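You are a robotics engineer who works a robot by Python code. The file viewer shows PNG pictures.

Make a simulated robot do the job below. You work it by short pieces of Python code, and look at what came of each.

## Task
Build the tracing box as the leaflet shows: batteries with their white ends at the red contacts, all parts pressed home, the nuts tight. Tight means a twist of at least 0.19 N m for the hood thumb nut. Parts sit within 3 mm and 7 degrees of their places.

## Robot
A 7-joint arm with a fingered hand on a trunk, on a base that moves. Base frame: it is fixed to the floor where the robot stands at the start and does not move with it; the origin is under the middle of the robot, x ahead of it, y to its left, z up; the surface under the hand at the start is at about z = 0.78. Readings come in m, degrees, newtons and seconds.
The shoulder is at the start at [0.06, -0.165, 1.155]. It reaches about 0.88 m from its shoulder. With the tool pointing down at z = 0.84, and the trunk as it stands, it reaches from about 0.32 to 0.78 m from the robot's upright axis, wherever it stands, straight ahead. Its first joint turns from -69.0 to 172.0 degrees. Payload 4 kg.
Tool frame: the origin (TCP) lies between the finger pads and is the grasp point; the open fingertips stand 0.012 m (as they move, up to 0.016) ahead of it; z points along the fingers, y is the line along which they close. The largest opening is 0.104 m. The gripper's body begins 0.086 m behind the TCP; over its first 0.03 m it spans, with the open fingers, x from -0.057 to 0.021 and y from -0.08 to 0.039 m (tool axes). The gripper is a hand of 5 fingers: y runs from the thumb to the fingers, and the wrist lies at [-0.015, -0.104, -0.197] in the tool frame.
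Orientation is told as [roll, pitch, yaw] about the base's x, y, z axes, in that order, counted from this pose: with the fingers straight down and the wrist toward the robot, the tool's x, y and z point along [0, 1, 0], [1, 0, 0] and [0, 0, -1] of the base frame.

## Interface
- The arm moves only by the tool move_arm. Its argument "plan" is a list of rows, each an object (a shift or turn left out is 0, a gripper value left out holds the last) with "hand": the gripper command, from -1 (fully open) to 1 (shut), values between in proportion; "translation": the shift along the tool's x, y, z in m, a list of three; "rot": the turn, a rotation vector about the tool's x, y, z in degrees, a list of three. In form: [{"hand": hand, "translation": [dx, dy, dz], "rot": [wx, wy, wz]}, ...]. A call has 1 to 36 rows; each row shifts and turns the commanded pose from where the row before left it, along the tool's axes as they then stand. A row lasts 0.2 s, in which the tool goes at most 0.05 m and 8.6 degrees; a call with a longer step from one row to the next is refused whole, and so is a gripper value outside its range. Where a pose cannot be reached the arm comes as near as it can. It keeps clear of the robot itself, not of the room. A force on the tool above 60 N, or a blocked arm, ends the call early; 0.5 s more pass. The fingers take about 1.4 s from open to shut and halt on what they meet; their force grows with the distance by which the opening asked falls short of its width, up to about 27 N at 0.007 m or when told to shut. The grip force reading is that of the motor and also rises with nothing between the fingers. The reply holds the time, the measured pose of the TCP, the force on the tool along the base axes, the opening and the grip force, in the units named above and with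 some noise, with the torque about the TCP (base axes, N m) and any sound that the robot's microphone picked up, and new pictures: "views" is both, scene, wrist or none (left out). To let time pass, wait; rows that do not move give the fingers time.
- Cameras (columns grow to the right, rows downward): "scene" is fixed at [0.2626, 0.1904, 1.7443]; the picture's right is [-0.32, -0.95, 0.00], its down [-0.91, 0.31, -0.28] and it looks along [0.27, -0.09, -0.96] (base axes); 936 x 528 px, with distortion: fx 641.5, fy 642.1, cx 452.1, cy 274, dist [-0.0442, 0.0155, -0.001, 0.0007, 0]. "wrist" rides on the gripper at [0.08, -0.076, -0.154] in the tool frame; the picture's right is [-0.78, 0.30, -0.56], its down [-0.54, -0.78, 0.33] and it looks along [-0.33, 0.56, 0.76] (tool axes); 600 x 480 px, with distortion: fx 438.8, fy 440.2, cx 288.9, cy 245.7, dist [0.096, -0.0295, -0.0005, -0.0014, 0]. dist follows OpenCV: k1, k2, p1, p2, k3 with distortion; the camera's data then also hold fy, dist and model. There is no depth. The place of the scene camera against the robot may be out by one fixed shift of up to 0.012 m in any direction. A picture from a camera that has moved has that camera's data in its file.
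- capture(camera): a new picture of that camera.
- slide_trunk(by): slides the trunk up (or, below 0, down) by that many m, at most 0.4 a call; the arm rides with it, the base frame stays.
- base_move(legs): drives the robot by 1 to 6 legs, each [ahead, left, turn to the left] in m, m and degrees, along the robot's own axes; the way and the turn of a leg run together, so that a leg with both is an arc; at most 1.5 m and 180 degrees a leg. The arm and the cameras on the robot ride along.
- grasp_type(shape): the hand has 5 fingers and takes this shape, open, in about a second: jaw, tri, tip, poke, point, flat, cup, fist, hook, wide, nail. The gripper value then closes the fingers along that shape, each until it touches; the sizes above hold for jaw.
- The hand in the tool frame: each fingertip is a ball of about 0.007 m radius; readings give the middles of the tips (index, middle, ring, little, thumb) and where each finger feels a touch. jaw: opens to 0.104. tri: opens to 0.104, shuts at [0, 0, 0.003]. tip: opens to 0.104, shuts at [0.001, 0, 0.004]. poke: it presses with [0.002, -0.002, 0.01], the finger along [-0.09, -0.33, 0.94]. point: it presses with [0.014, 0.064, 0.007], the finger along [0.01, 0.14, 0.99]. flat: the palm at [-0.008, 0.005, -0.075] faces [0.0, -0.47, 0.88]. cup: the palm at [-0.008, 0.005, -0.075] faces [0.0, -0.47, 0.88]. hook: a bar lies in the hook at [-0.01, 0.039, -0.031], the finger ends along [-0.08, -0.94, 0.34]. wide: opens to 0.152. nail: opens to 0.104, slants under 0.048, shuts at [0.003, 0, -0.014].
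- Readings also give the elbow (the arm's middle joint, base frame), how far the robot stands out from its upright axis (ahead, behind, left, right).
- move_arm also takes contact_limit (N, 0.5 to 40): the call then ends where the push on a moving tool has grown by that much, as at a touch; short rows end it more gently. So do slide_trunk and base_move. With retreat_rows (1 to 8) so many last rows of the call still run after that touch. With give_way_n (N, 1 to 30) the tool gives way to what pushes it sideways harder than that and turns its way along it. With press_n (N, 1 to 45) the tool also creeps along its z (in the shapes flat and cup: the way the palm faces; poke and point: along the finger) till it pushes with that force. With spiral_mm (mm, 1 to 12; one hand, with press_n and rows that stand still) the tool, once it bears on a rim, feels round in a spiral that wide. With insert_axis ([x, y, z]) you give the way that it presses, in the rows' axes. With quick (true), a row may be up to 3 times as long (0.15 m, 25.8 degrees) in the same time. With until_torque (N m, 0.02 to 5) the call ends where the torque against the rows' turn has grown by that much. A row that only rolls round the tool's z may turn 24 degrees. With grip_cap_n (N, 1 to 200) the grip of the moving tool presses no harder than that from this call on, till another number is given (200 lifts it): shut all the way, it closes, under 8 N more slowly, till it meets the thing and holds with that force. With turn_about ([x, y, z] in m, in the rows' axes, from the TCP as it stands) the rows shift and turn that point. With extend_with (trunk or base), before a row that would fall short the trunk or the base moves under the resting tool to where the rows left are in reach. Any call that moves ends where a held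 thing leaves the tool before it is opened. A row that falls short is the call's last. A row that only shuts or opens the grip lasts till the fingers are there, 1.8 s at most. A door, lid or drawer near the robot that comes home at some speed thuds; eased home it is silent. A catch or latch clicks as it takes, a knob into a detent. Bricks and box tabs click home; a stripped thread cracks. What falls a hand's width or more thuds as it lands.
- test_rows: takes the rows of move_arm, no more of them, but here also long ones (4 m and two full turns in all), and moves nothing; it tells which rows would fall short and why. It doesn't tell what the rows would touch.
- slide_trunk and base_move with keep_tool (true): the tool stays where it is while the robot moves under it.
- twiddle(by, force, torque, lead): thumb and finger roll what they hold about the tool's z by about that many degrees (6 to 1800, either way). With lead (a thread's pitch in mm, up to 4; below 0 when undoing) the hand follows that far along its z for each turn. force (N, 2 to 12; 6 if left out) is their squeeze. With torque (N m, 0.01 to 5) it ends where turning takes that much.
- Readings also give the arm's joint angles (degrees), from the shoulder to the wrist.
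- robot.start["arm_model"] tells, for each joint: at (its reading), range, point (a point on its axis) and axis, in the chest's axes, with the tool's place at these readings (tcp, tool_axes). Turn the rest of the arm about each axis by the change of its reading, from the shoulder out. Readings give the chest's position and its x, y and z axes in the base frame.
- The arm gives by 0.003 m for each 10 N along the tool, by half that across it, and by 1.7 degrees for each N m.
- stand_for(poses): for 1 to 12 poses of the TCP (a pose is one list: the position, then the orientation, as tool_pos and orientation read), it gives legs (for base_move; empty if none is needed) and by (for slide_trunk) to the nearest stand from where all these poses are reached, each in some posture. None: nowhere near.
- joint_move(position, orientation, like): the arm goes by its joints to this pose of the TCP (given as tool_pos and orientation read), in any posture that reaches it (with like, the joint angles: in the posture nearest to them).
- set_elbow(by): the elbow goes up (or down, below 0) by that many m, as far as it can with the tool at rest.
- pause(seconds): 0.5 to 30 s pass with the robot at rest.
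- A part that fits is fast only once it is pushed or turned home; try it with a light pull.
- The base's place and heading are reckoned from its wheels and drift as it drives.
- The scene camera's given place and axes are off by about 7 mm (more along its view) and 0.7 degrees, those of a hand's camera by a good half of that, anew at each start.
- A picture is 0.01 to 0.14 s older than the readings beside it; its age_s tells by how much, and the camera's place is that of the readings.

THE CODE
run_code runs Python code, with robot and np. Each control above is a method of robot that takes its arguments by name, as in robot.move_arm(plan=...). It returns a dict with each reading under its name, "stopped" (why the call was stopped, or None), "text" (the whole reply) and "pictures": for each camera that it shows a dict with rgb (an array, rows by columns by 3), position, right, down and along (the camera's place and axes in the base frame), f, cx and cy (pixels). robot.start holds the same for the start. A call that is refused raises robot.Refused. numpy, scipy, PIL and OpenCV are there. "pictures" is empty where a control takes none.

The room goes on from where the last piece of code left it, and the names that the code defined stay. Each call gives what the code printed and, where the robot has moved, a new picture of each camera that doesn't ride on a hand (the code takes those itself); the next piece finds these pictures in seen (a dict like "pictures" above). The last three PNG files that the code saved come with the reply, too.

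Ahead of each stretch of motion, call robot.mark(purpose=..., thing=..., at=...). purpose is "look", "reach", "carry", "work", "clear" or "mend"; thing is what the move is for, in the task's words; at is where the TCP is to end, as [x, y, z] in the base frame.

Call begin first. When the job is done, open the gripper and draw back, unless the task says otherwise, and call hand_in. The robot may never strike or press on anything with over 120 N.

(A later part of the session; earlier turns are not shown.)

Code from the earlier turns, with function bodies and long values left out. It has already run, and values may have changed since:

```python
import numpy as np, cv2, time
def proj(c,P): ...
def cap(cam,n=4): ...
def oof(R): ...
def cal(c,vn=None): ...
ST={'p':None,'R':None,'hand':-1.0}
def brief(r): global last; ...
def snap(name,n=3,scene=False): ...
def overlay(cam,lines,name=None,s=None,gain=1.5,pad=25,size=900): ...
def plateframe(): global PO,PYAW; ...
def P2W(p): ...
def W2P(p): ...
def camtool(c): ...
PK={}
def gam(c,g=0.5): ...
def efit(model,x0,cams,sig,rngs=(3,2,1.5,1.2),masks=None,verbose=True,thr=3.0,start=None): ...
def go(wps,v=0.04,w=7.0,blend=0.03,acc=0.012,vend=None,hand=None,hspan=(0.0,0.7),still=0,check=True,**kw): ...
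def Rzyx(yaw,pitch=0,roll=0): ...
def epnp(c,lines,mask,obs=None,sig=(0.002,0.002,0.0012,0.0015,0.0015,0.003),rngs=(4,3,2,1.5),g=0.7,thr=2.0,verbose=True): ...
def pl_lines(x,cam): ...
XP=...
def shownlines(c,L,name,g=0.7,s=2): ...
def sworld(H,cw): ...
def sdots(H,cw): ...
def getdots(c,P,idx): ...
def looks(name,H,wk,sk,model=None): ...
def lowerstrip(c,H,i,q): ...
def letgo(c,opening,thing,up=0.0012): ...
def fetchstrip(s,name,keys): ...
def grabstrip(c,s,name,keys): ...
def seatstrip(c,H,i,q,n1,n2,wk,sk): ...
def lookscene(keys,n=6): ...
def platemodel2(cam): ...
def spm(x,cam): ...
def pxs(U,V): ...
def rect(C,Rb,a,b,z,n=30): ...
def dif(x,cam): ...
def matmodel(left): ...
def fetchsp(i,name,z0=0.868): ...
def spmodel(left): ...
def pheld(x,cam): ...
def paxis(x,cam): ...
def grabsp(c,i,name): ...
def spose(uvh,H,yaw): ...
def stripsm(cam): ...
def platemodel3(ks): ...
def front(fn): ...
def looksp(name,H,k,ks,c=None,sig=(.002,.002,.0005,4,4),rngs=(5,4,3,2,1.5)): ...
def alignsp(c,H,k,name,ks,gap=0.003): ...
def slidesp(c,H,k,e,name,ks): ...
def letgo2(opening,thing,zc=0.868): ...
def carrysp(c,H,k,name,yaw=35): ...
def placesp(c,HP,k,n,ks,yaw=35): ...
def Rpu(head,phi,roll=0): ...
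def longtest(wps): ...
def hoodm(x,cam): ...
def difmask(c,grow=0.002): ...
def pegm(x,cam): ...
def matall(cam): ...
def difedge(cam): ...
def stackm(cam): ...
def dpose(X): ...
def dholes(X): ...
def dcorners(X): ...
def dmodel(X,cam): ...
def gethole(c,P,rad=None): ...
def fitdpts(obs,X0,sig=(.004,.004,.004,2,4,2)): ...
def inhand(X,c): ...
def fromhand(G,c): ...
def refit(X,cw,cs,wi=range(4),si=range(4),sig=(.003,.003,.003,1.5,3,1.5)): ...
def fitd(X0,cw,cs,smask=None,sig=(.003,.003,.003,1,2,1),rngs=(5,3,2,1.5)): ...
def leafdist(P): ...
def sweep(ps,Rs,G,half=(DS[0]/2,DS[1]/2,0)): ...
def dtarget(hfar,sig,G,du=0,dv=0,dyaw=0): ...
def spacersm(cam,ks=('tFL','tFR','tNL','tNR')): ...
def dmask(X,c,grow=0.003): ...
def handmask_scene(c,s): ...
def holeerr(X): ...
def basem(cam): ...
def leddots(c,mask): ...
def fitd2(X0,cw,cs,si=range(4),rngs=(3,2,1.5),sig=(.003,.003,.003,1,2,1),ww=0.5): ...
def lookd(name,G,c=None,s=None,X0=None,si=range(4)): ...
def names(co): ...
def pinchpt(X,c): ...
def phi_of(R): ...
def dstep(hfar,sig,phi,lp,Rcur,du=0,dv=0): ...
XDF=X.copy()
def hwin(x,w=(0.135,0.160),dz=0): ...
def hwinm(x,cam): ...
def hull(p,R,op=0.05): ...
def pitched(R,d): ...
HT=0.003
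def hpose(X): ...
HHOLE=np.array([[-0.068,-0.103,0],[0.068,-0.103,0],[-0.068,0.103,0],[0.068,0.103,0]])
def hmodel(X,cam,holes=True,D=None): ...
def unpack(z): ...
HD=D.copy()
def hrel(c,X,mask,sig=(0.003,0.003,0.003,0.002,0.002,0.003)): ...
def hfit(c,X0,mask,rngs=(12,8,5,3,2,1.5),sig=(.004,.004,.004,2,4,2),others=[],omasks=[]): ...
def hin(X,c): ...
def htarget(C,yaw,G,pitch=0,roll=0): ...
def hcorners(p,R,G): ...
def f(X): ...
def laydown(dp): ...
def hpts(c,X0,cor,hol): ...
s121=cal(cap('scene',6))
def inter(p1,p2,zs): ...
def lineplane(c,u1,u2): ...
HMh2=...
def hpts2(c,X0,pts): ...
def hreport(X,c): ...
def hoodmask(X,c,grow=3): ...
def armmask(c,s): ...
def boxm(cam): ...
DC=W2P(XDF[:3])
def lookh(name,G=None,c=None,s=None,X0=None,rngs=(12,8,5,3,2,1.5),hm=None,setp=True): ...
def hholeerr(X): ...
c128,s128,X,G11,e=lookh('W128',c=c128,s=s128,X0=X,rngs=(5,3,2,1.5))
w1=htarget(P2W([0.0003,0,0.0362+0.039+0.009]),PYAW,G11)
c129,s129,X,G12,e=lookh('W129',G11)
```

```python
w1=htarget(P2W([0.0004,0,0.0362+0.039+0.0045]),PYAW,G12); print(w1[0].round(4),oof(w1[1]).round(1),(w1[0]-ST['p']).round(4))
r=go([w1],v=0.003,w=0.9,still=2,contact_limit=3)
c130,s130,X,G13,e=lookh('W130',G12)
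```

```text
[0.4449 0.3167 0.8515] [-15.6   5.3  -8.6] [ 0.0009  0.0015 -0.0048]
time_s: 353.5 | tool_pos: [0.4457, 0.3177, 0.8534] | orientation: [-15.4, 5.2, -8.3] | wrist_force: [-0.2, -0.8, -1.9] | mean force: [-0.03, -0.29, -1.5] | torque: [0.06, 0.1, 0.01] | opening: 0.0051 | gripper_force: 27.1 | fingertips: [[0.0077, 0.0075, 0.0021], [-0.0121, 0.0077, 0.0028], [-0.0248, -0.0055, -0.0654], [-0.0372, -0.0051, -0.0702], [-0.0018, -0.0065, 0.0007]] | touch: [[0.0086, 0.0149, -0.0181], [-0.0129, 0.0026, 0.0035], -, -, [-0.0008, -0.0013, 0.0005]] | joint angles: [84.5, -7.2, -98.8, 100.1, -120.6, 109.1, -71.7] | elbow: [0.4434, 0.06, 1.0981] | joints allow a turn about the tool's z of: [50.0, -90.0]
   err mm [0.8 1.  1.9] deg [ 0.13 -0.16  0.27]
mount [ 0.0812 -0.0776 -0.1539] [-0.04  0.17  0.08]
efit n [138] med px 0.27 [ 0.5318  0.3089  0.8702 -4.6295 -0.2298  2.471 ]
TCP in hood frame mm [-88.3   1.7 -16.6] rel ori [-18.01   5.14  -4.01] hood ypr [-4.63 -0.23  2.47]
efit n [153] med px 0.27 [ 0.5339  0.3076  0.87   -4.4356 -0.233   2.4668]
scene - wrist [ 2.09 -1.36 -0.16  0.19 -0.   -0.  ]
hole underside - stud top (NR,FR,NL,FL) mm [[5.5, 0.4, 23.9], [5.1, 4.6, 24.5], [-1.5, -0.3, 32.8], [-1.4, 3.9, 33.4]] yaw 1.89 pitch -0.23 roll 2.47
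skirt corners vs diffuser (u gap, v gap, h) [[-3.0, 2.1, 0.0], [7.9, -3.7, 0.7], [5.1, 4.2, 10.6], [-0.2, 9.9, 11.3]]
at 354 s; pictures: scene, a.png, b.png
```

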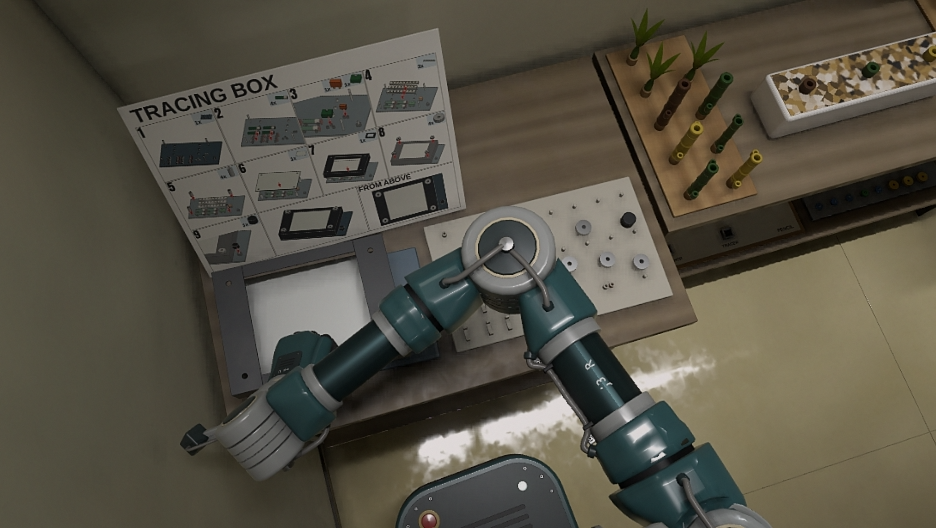

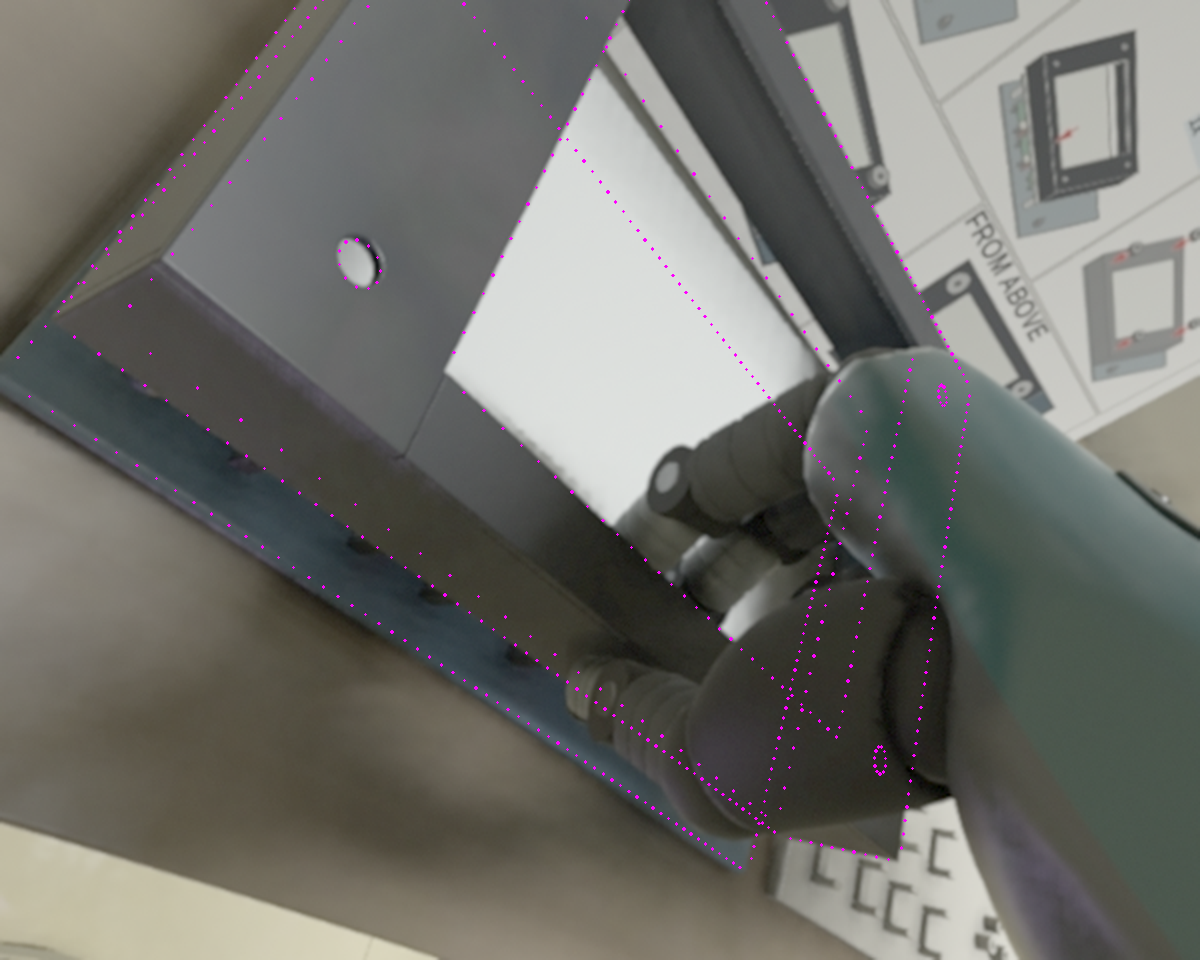

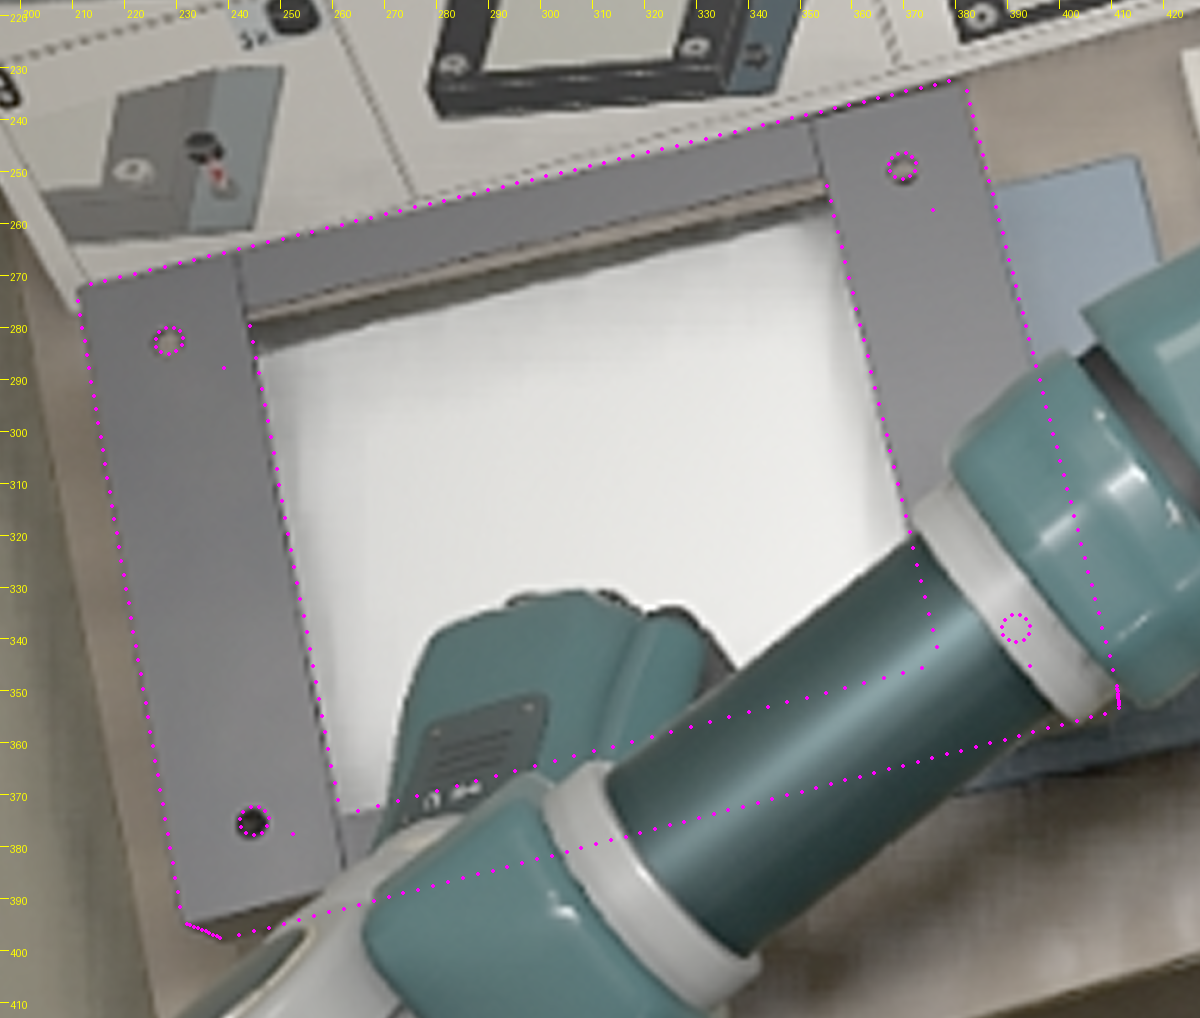

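```python
def hright(gap,h,roll,G,du=0,dyaw=0,pitch=0):
    Rb=Rzyx(PYAW+dyaw,pitch,roll); E=P2W([DC[0]+du,DC[1]-0.11925-gap,0.0362+h]); C=E-Rb@[0,-(HD[1]-0.003),-HD[4]]
    return htarget(C,PYAW+dyaw,G,pitch,roll)
wps=[hright(0.0065,0.001,2.6,G13),hright(0.0065,-0.007,3.6,G13)]
for w in wps: print((w[0]-ST['p']).round(4),oof(w[1]).round(1))
r=go(wps,v=0.002,w=0.6,blend=0.001,still=2,contact_limit=3)
c131,s131,X,G14,e=lookh('W131',G13)
```

```text
[-0.0018 -0.0042  0.0013] [-15.4   5.3 -10.1]
[-0.0019 -0.0047 -0.0046] [-14.4   5.4 -10. ]
time_s: 355.5 | tool_pos: [0.4426, 0.3127, 0.8471] | orientation: [-14.4, 5.7, -10.0] | wrist_force: [-0.8, -0.5, -1.7] | mean force: [-0.38, 0.12, -2.0] | torque: [0.03, 0.13, -0.02] | opening: 0.0052 | gripper_force: 27.2 | fingertips: [[0.0094, 0.006, 0.0027], [-0.0146, 0.0062, 0.0016], [-0.0248, -0.0055, -0.0654], [-0.0372, -0.0051, -0.0702], [-0.0018, -0.0065, 0.0007]] | touch: [[0.0109, 0.0145, -0.0184], [-0.0147, 0.001, 0.0036], -, -, [-0.0008, -0.0019, 0.0007]] | joint angles: [83.6, -6.2, -98.9, 100.9, -120.7, 108.7, -69.7] | elbow: [0.4427, 0.0554, 1.0926] | joints allow a turn about the tool's z of: [60.0, -90.0]
   err mm [-1.7  0.6 -1.5] deg [0.05 0.31 0.01]
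mount [ 0.0799 -0.0753 -0.1535] [ 0.09  0.05 -0.2 ]
efit n [136] med px 0.28 [ 0.5302  0.2965  0.8626 -7.753   0.6252  3.4348]
TCP in hood frame mm [-88.    2.7 -17.2] rel ori [-17.92   4.96  -2.36] hood ypr [-7.75  0.63  3.43]
efit n [156] med px 0.23 [ 0.5308  0.2973  0.8625 -7.8746  0.6195  3.4342]
scene - wrist [ 0.52  0.71 -0.09 -0.12 -0.01 -0.  ]
hole underside - stud top (NR,FR,NL,FL) mm [[-2.8, -6.0, 15.7], [-3.1, -9.9, 14.2], [2.8, -6.8, 28.0], [2.8, -10.8, 26.6]] yaw -1.55 pitch 0.62 roll 3.43
skirt corners vs diffuser (u gap, v gap, h) [[6.9, 6.7, -8.2], [-2.0, 11.4, -10.1], [0.1, -0.6, 6.5], [4.8, -5.3, 4.6]]
at 356 s; pictures: scene, a.png, b.png
```

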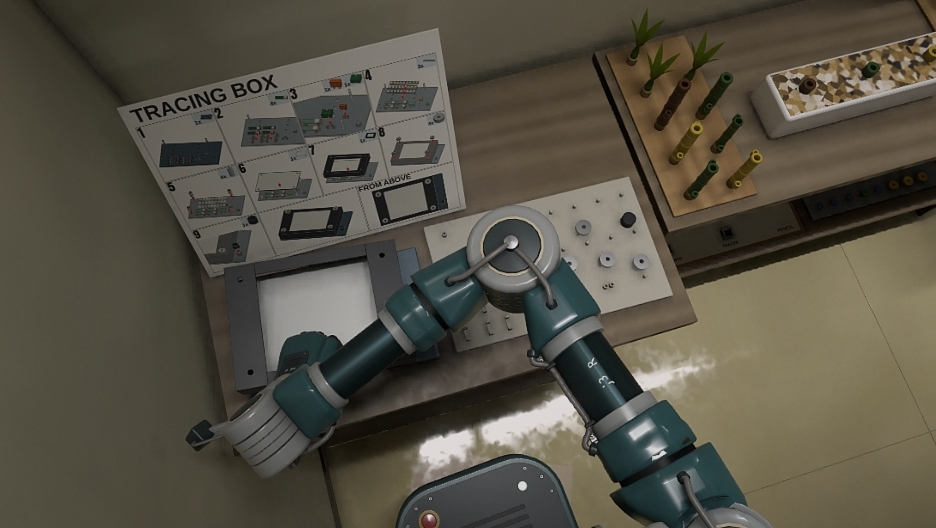

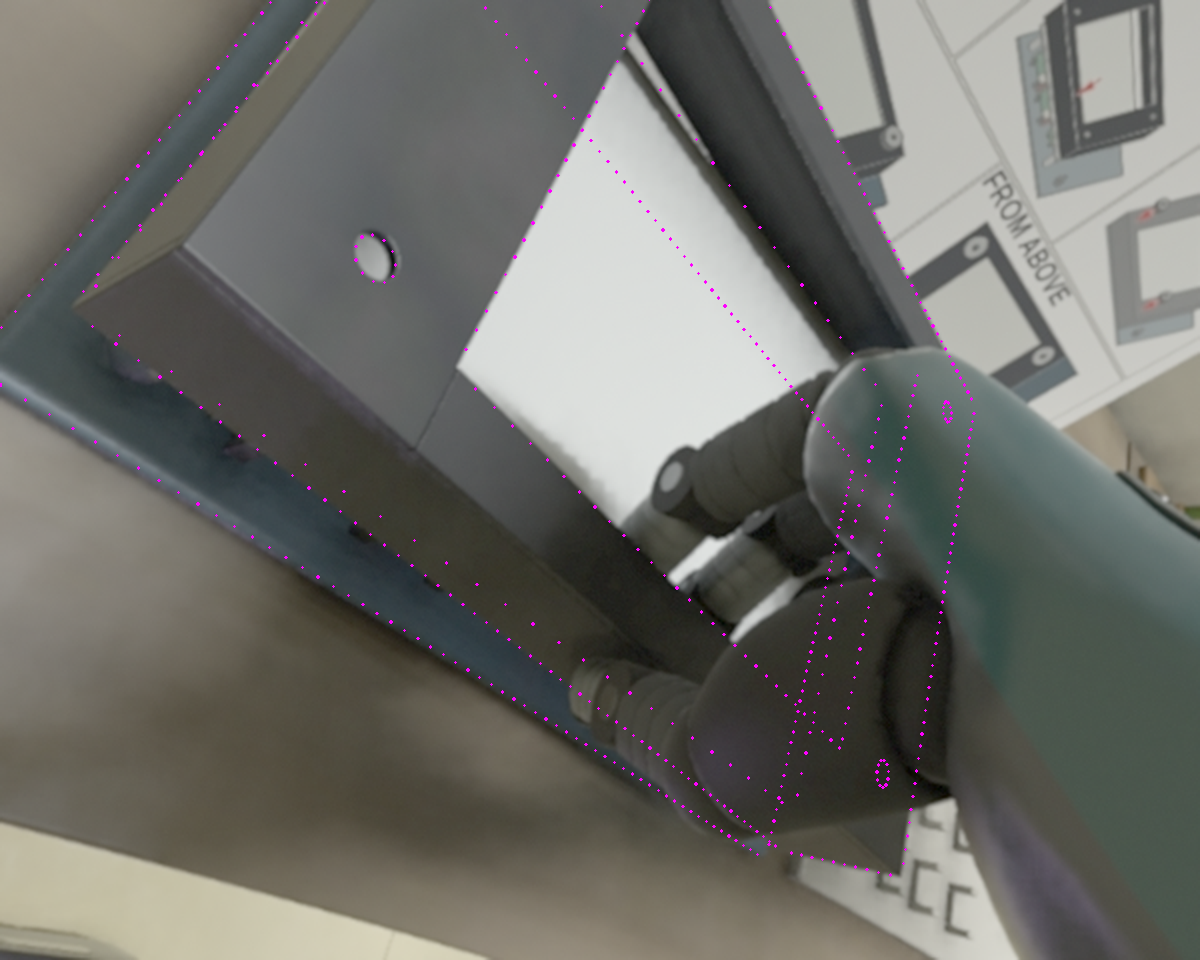

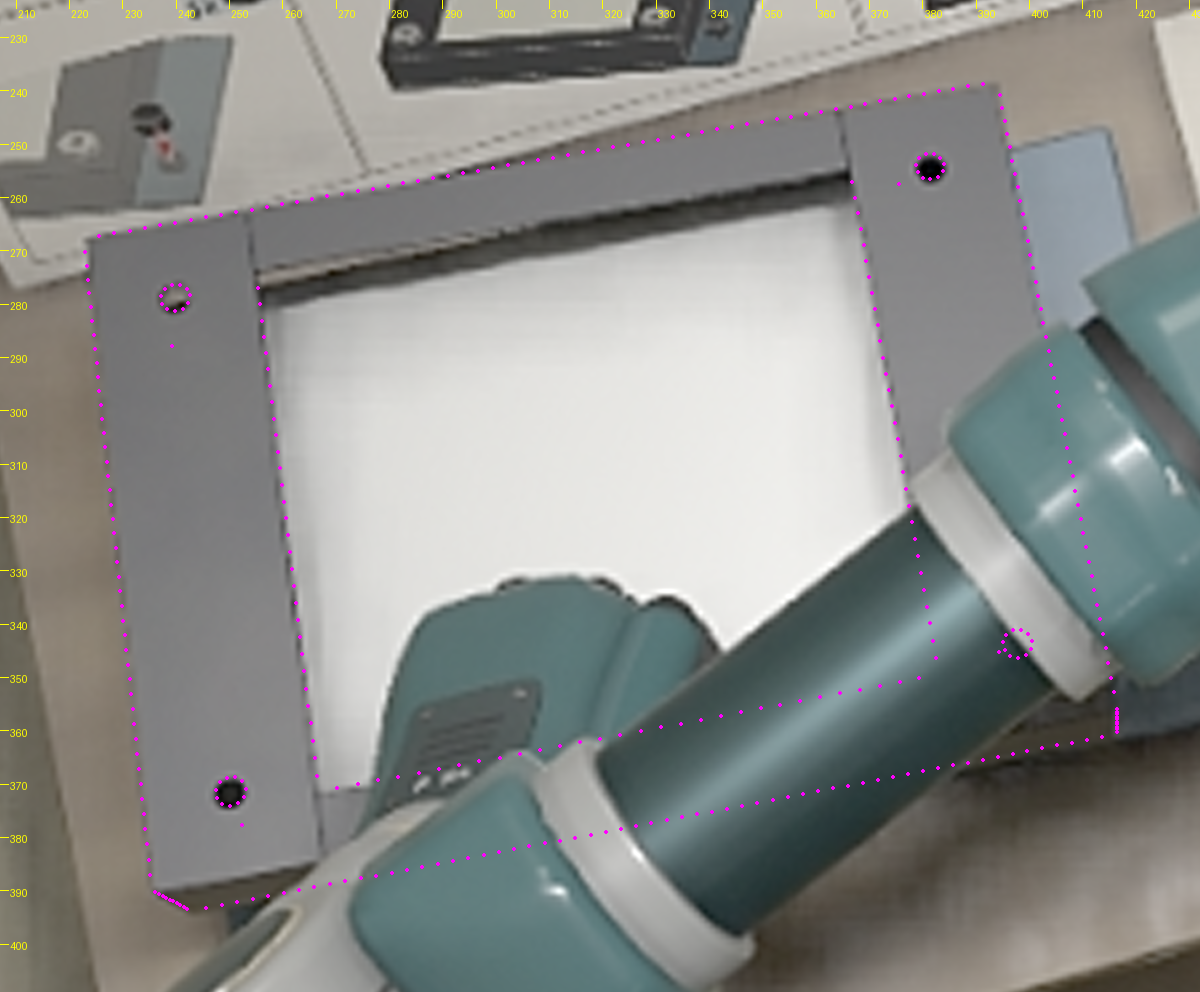

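```python
def hcen(h,roll,G,du=0,dv=0,dyaw=0,pitch=0):
    """skirt bottom's centre at h over the diffuser top; du,dv refer to the top plate's centre"""
    return htarget(P2W([du,dv,0.0362+HD[4]+h]),PYAW+dyaw,G,pitch,roll)
wps=[hcen(-0.0018,3.4,G14,0.0002,-0.0008,-0.3,0.3),hcen(-0.008,2.0,G14,0.0002,-0.0004,-0.3,0)]
for w in wps: print((w[0]-ST['p']).round(4),oof(w[1]).round(1))
r=go(wps,v=0.002,w=0.6,blend=0.001,still=2,contact_limit=3)
print(r['stopped'])
c132,s132,X,G15,e=lookh('W132',G14)
```

```text
[ 0.0009  0.0058 -0.0004] [-14.5   5.4  -8.7]
[ 0.001   0.0057 -0.0071] [-15.9   5.   -8.8]
time_s: 357.8 | tool_pos: [0.4439, 0.3187, 0.8411] | orientation: [-16.0, 4.8, -9.0] | wrist_force: [0.2, -0.2, -1.1] | mean force: [-0.08, -0.28, -1.96] | torque: [0.01, 0.19, 0.02] | opening: 0.0051 | gripper_force: 26.9 | fingertips: [[0.0057, 0.0064, 0.0017], [-0.0146, 0.0062, 0.0016], [-0.0248, -0.0055, -0.0654], [-0.0372, -0.0051, -0.0702], [-0.0027, -0.0078, 0.001]] | touch: [[0.007, 0.0137, -0.0187], [-0.0152, 0.0006, 0.0029], -, -, [-0.0028, -0.0022, 0.0009]] | joint angles: [83.7, -8.2, -100.5, 98.7, -121.1, 108.6, -70.9] | elbow: [0.4409, 0.065, 1.0906] | joints allow a turn about the tool's z of: [50.0, -90.0]
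   err mm [-1.  -0.1  1.8] deg [-0.12 -0.22 -0.18]
None
mount [ 0.0808 -0.0752 -0.1543] [-0.08  0.05 -0.01]
efit n [139] med px 0.23 [ 0.5302  0.3035  0.8592 -7.0868 -0.6002  1.7978]
TCP in hood frame mm [-87.2   4.3 -17.4] rel ori [-17.9    5.36  -2.15] hood ypr [-7.09 -0.6   1.8 ]
efit n [152] med px 0.22 [ 0.5304  0.3034  0.8593 -7.1676 -0.6042  1.799 ]
scene - wrist [ 0.2  -0.12  0.08 -0.08 -0.    0.  ]
hole underside - stud top (NR,FR,NL,FL) mm [[-2.4, -1.0, 14.0], [-2.7, -3.3, 15.4], [0.4, -1.5, 20.5], [0.5, -3.8, 21.9]] yaw -0.84 pitch -0.60 roll 1.80
skirt corners vs diffuser (u gap, v gap, h) [[5.5, 3.1, -9.8], [-0.6, 5.6, -8.0], [2.0, 3.4, -2.1], [2.9, 0.8, -0.3]]
at 358 s; pictures: scene, a.png, b.png
```

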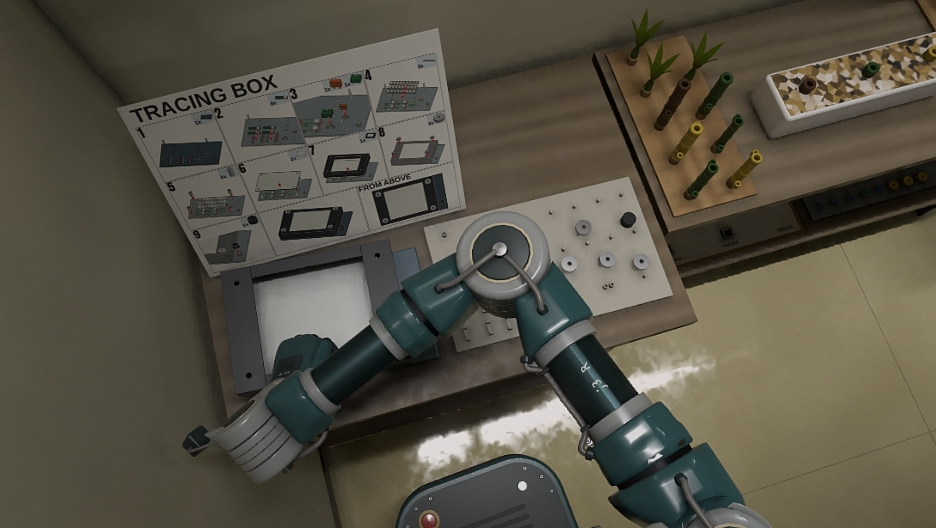

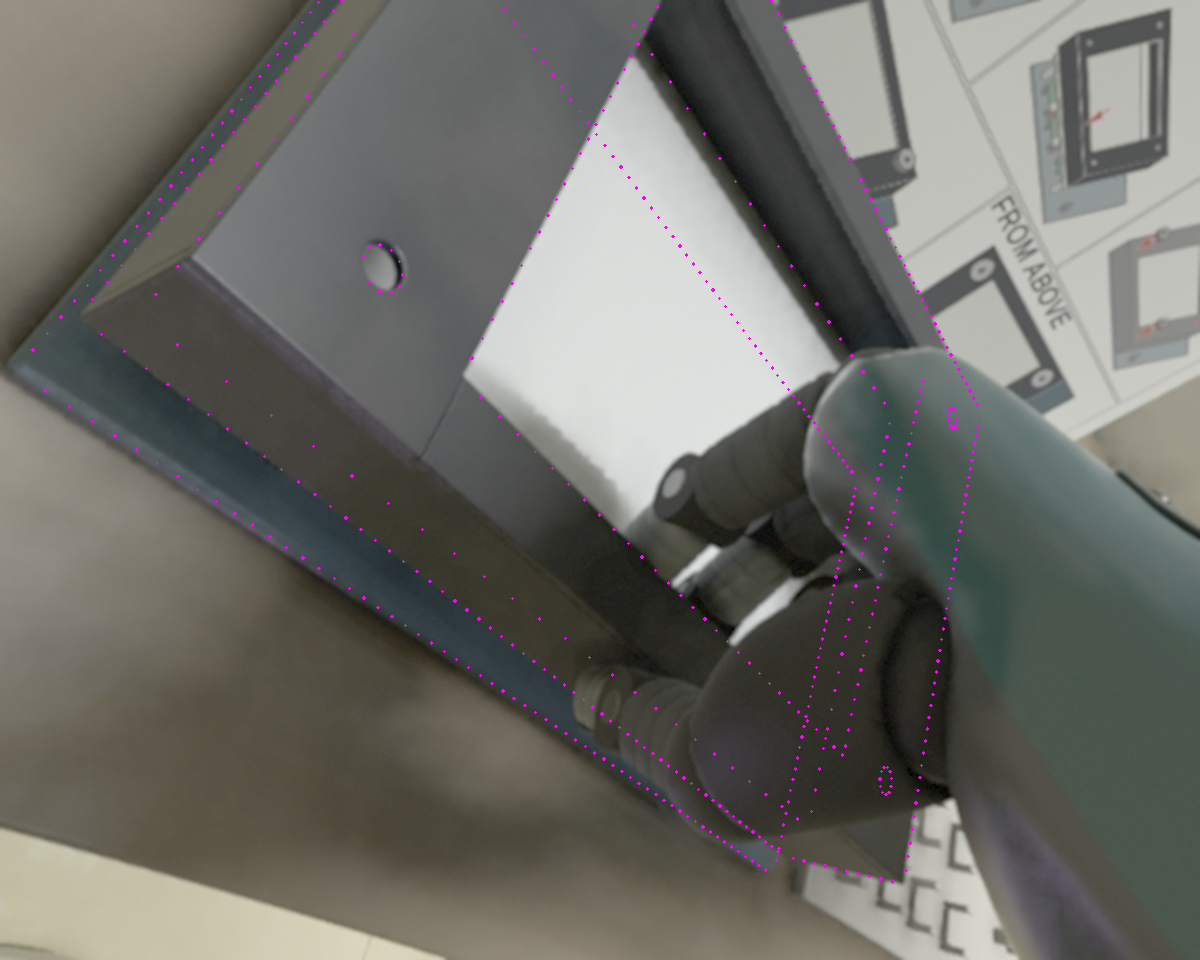

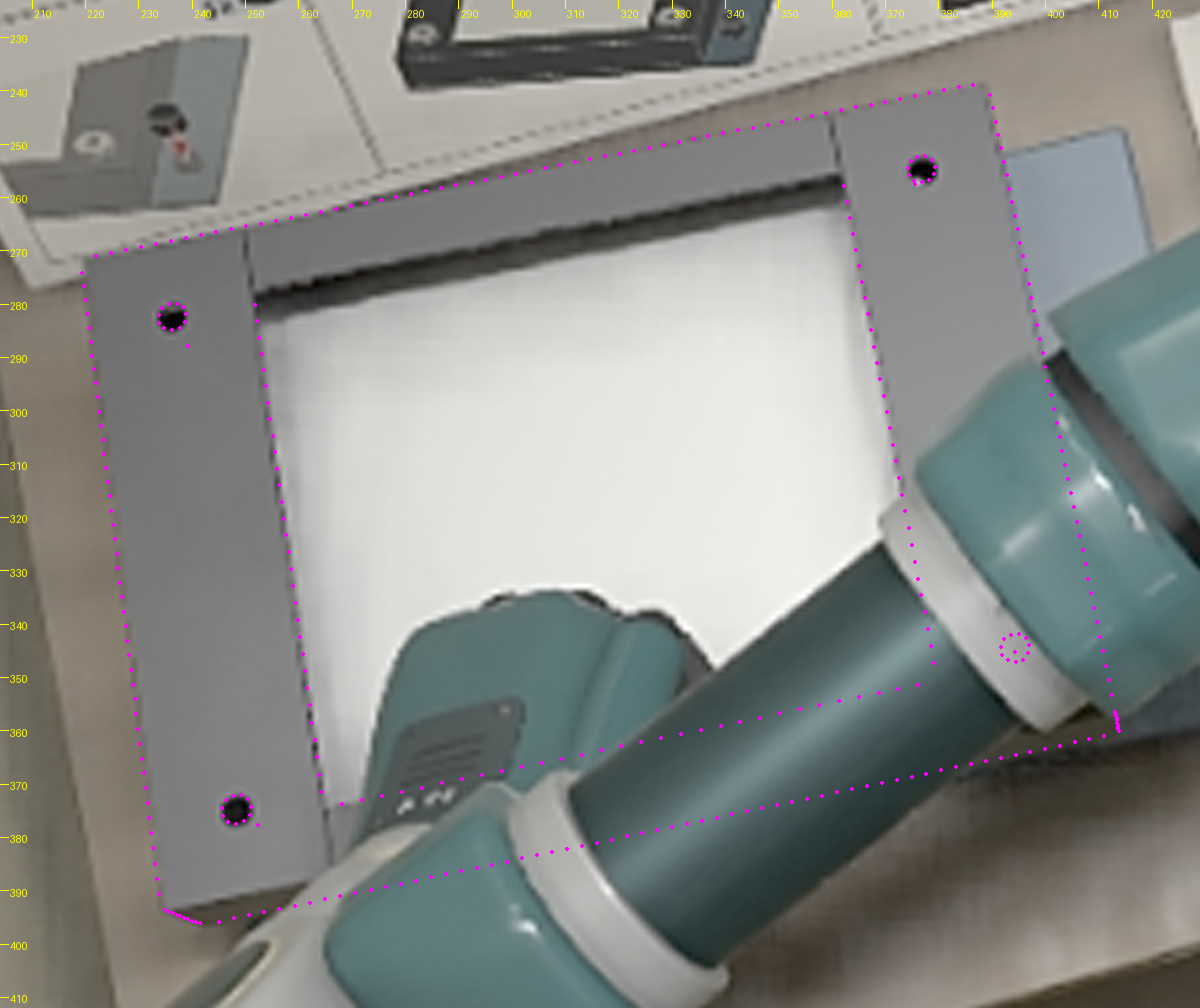

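```python
def hfarp(hf,sig,G,du=0,dv=0,dyaw=0,roll=0):
    Rb=Rzyx(PYAW+dyaw,sig,roll); C=P2W([0.06805+du,0.00015+dv,0.0493+hf])-Rb@[0.068,0,-HT]
    return htarget(C,PYAW+dyaw,G,sig,roll)
def tipgap(w): return min((w[0]+w[1]@t)[2] for t in np.array(last['fingertips'])[:2])-0.007-(PO[2]+0.0362)
print('now tip gap',tipgap((ST['p'],ST['R'])))
wps=[hfarp(0.014,0.8,G15,roll=0.6),hfarp(0.0025,4.9,G15)]
for w in wps: print((w[0]-ST['p']).round(4),oof(w[1]).round(1),round(tipgap(w),4))
print(longtest(wps))
```

```text
now tip gap 0.005159593716123734
[ 0.0008  0.0009 -0.001 ] [-17.3   6.2  -8.4] 0.004
[ 0.0003  0.0008 -0.0014] [-18.1  10.3  -8.5] 0.0031
every row is in reach
fingertips at the last pose, as now bent (base frame): [[0.45, 0.323, 0.834], [0.449, 0.304, 0.84], [0.451, 0.314, 0.908], [0.451, 0.304, 0.917], [0.437, 0.316, 0.84]]
at 358 s; pictures: scene
```

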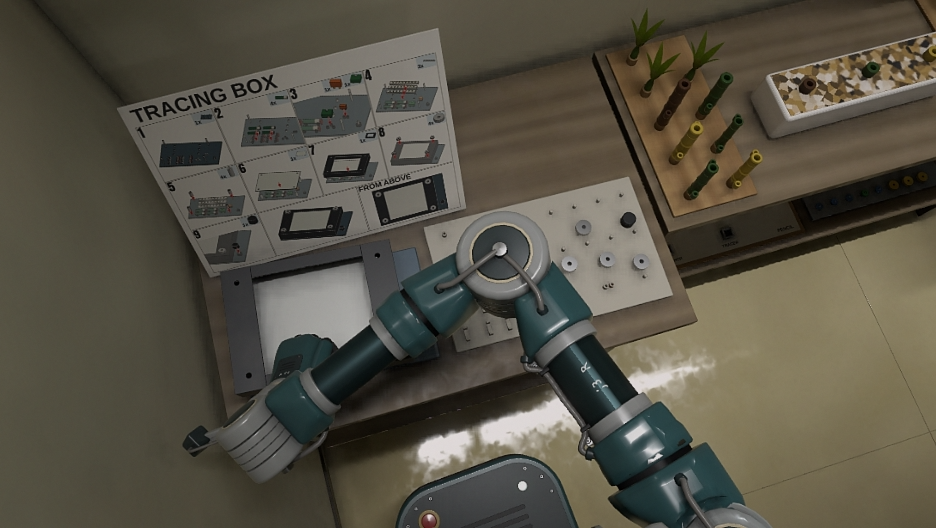

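```python
wps=[hfarp(0.014,0.8,G15,roll=0.6),hfarp(0.003,4.6,G15),hfarp(-0.003,6.6,G15)]
print([round(tipgap(w),4) for w in wps],longtest(wps)[:40])
r=go(wps,v=0.002,w=0.9,blend=0.0005,still=2,contact_limit=3)
print(r['stopped'])
c133,s133,X,G16,e=lookh('W133',G15)
```

```text
[np.float64(0.004), np.float64(0.0028), np.float64(0.002)] every row is in reach
fingertips at the 
time_s: 360.2 | tool_pos: [0.445, 0.3189, 0.837] | orientation: [-17.9, 11.8, -8.3] | wrist_force: [-0.4, -0.2, -1.6] | mean force: [-0.01, -0.01, 0.1] | torque: [0.02, 0.17, 0.01] | opening: 0.0051 | gripper_force: 27.1 | fingertips: [[0.0058, 0.0055, 0.0024], [-0.0138, 0.0051, 0.0015], [-0.0248, -0.0055, -0.0654], [-0.0372, -0.0051, -0.0702], [-0.0015, -0.0075, 0.0015]] | touch: [[0.0064, 0.0138, -0.0192], [-0.0148, 0.0009, 0.0042], -, -, [-0.0014, -0.0015, 0.0008]] | joint angles: [83.0, -7.3, -98.5, 95.1, -116.6, 106.5, -77.4] | elbow: [0.4437, 0.0621, 1.0921] | joints allow a turn about the tool's z of: [50.0, -80.0]
   err mm [ 0.  -1.  -1.9] deg [ 0.22 -0.19  0.16]
None
mount [ 0.0794 -0.0766 -0.1559] [-0.13 -0.03 -0.13]
efit n [139] med px 0.19 [ 0.5318  0.307   0.8491 -5.3854  5.4996 -0.3796]
TCP in hood frame mm [-86.9   3.4 -18.5] rel ori [-17.32   6.49  -2.84] hood ypr [-5.39  5.5  -0.38]
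efit n [157] med px 0.16 [ 0.533   0.3076  0.8489 -5.561   5.4976 -0.3701]
scene - wrist [ 1.22  0.53 -0.24 -0.18 -0.    0.01]
hole underside - stud top (NR,FR,NL,FL) mm [[2.7, 1.3, 14.7], [1.7, 2.9, 1.6], [-0.4, 0.9, 13.3], [-0.9, 2.5, 0.3]] yaw 0.77 pitch 5.50 roll -0.37
skirt corners vs diffuser (u gap, v gap, h) [[3.7, 2.6, -6.3], [0.5, 0.3, -22.9], [7.1, 3.9, -7.9], [-3.0, 6.2, -24.4]]
at 360 s; pictures: scene, a.png, b.png
```

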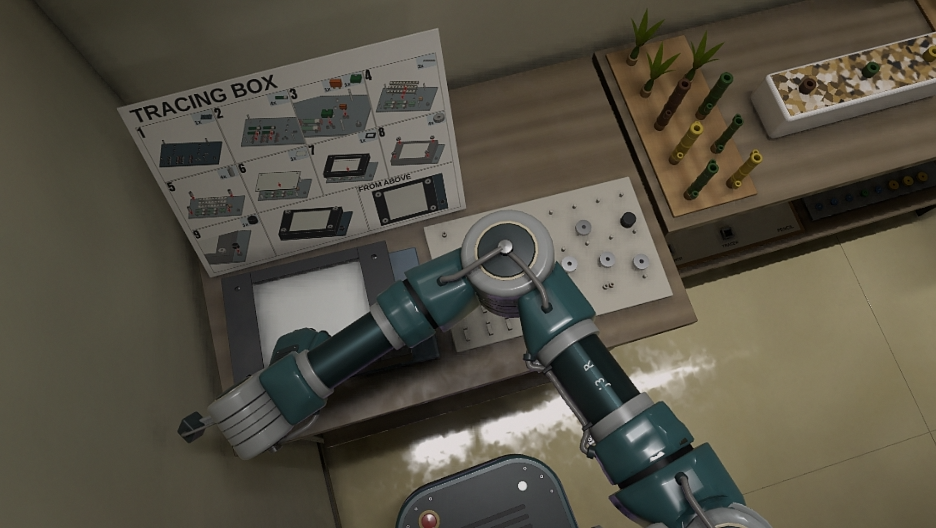

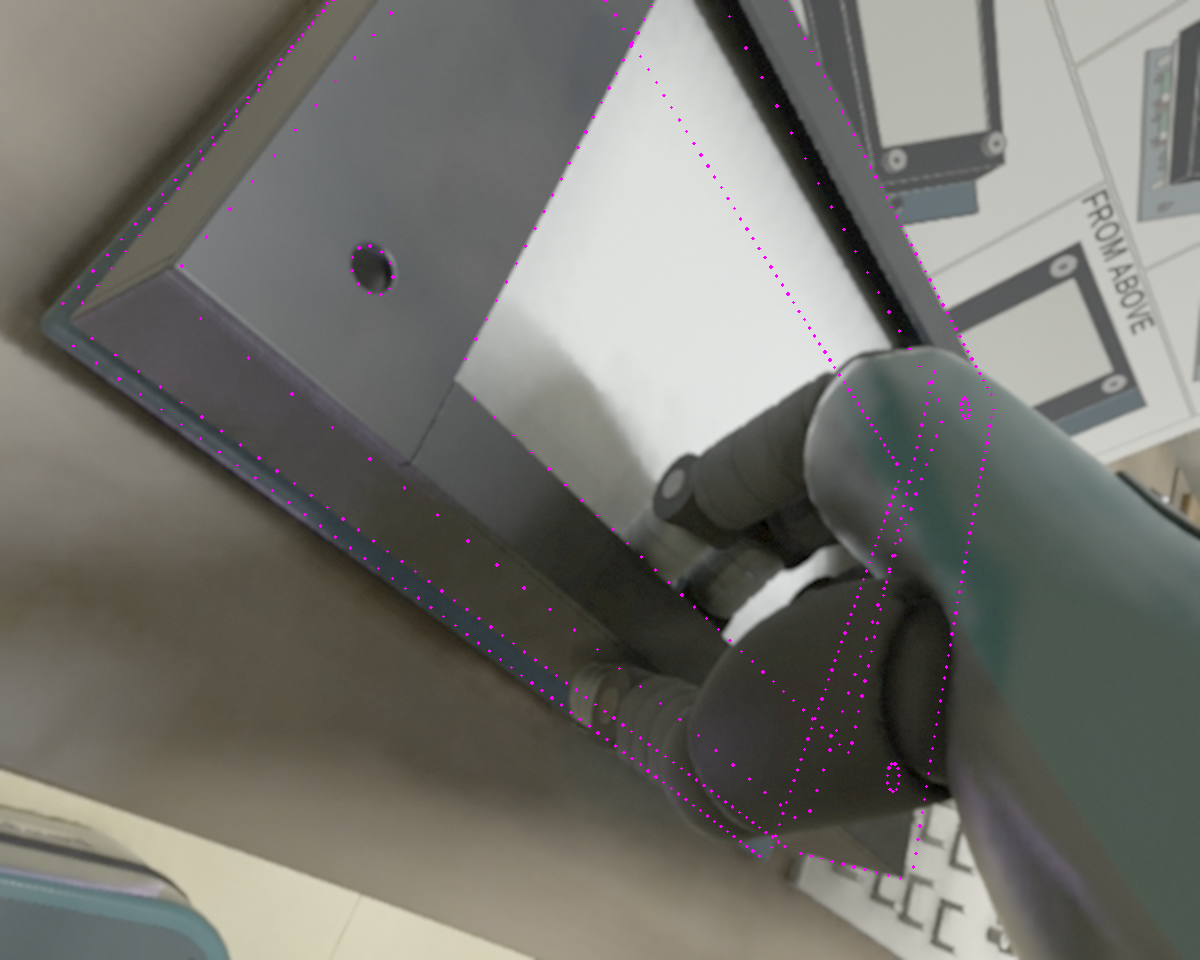

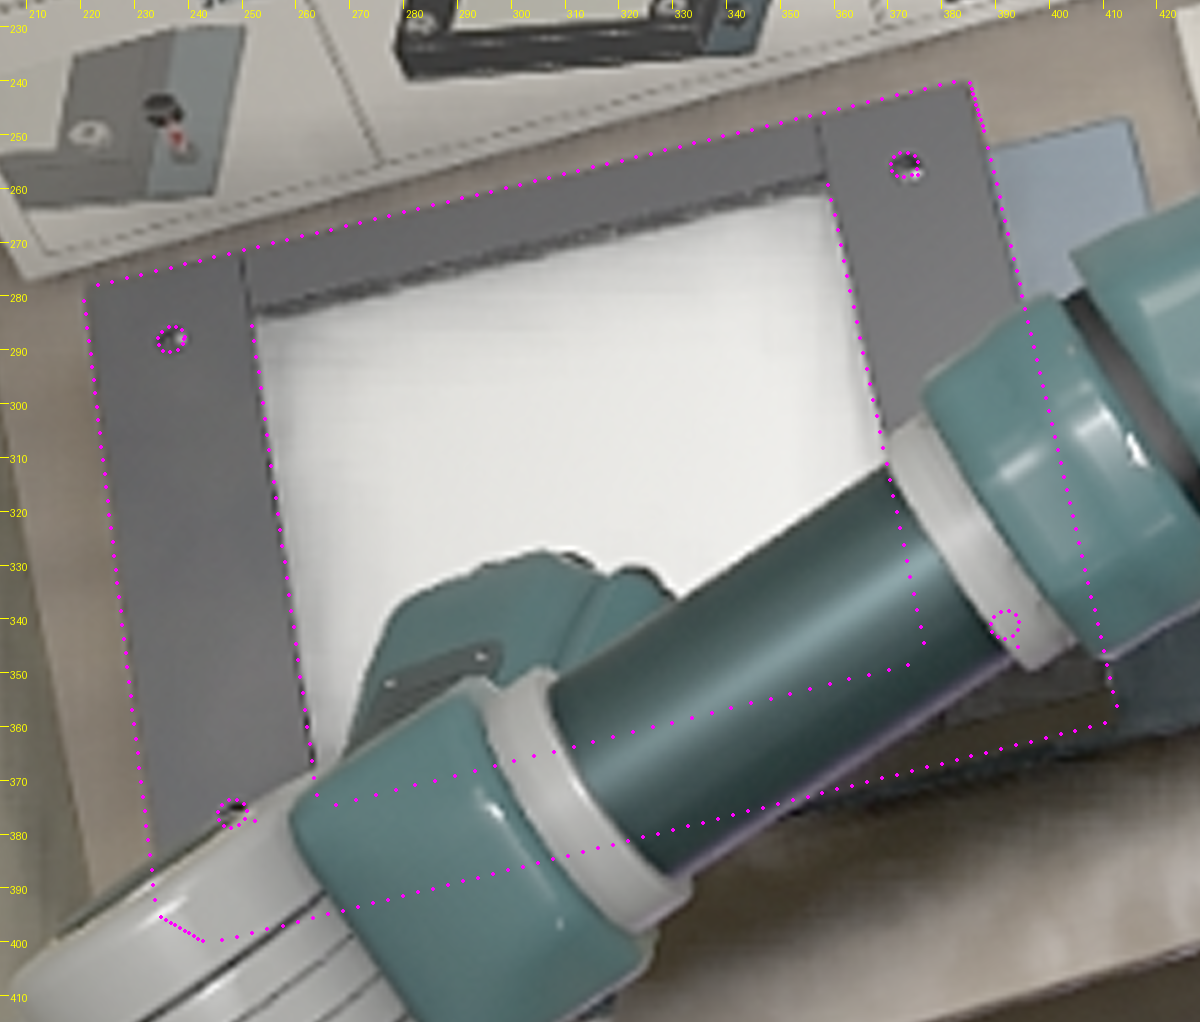

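```python
print(tipgap((ST['p'],ST['R'])))
wps=[hfarp(0.0003,5.9,G16),hfarp(-0.004,7.6,G16)]
for w in wps: print((w[0]-ST['p']).round(4),oof(w[1]).round(1),round(tipgap(w),4))
r=go(wps,v=0.001,w=0.45,blend=0.0002,still=2,contact_limit=3)
print(r['stopped'])
c134,s134,X,G17,e=lookh('W134',G16)
```

```text
0.0013609112577880333
[-0.0004 -0.0004  0.0004] [-17.6  12.4  -9.2] 0.0018
[-0.0004 -0.0004  0.0008] [-17.7  14.1  -9.2] 0.002
time_s: 362.0 | tool_pos: [0.4429, 0.318, 0.8379] | orientation: [-17.8, 14.3, -9.0] | wrist_force: [1.0, 0.1, -2.0] | mean force: [0.71, -0.64, -1.25] | torque: [-0.04, 0.12, 0.01] | opening: 0.0042 | gripper_force: 26.8 | fingertips: [[0.0058, 0.0055, 0.0024], [-0.0123, 0.006, 0.0017], [-0.0248, -0.0055, -0.0654], [-0.0372, -0.0051, -0.0702], [-0.0015, -0.0075, 0.0015]] | touch: [[0.007, 0.013, -0.0193], [-0.0132, 0.0007, 0.0043], -, -, [-0.0021, -0.0025, 0.0013]] | joint angles: [82.6, -6.8, -97.5, 94.2, -115.1, 106.1, -78.3] | elbow: [0.4418, 0.0575, 1.0871] | joints allow a turn about the tool's z of: [50.0, -80.0]
   err mm [-2.2 -0.9 -1.6] deg [-0.05  0.23  0.26]
None
mount [ 0.0806 -0.0759 -0.1556] [0.09 0.08 0.08]
efit n [138] med px 0.21 [ 0.5315  0.3054  0.8449 -6.1807  8.0589  1.2551]
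TCP in hood frame mm [-87.1   3.5 -18.2] rel ori [-18.66   6.05  -2.87] hood ypr [-6.18  8.06  1.26]
efit n [142] med px 0.15 [ 0.5324  0.3057  0.8446 -6.3792  8.0594  1.2615]
scene - wrist [ 0.88  0.3  -0.26 -0.2   0.    0.01]
hole underside - stud top (NR,FR,NL,FL) mm [[0.6, 0.5, 10.5], [-1.1, 0.1, -8.5], [1.2, 0.0, 15.0], [0.0, -0.4, -4.0]] yaw -0.05 pitch 8.06 roll 1.26
skirt corners vs diffuser (u gap, v gap, h) [[7.6, 2.2, -10.0], [-4.4, 2.3, -34.2], [6.6, 4.4, -4.6], [-3.4, 4.2, -28.9]]
at 362 s; pictures: scene, a.png, b.png
```

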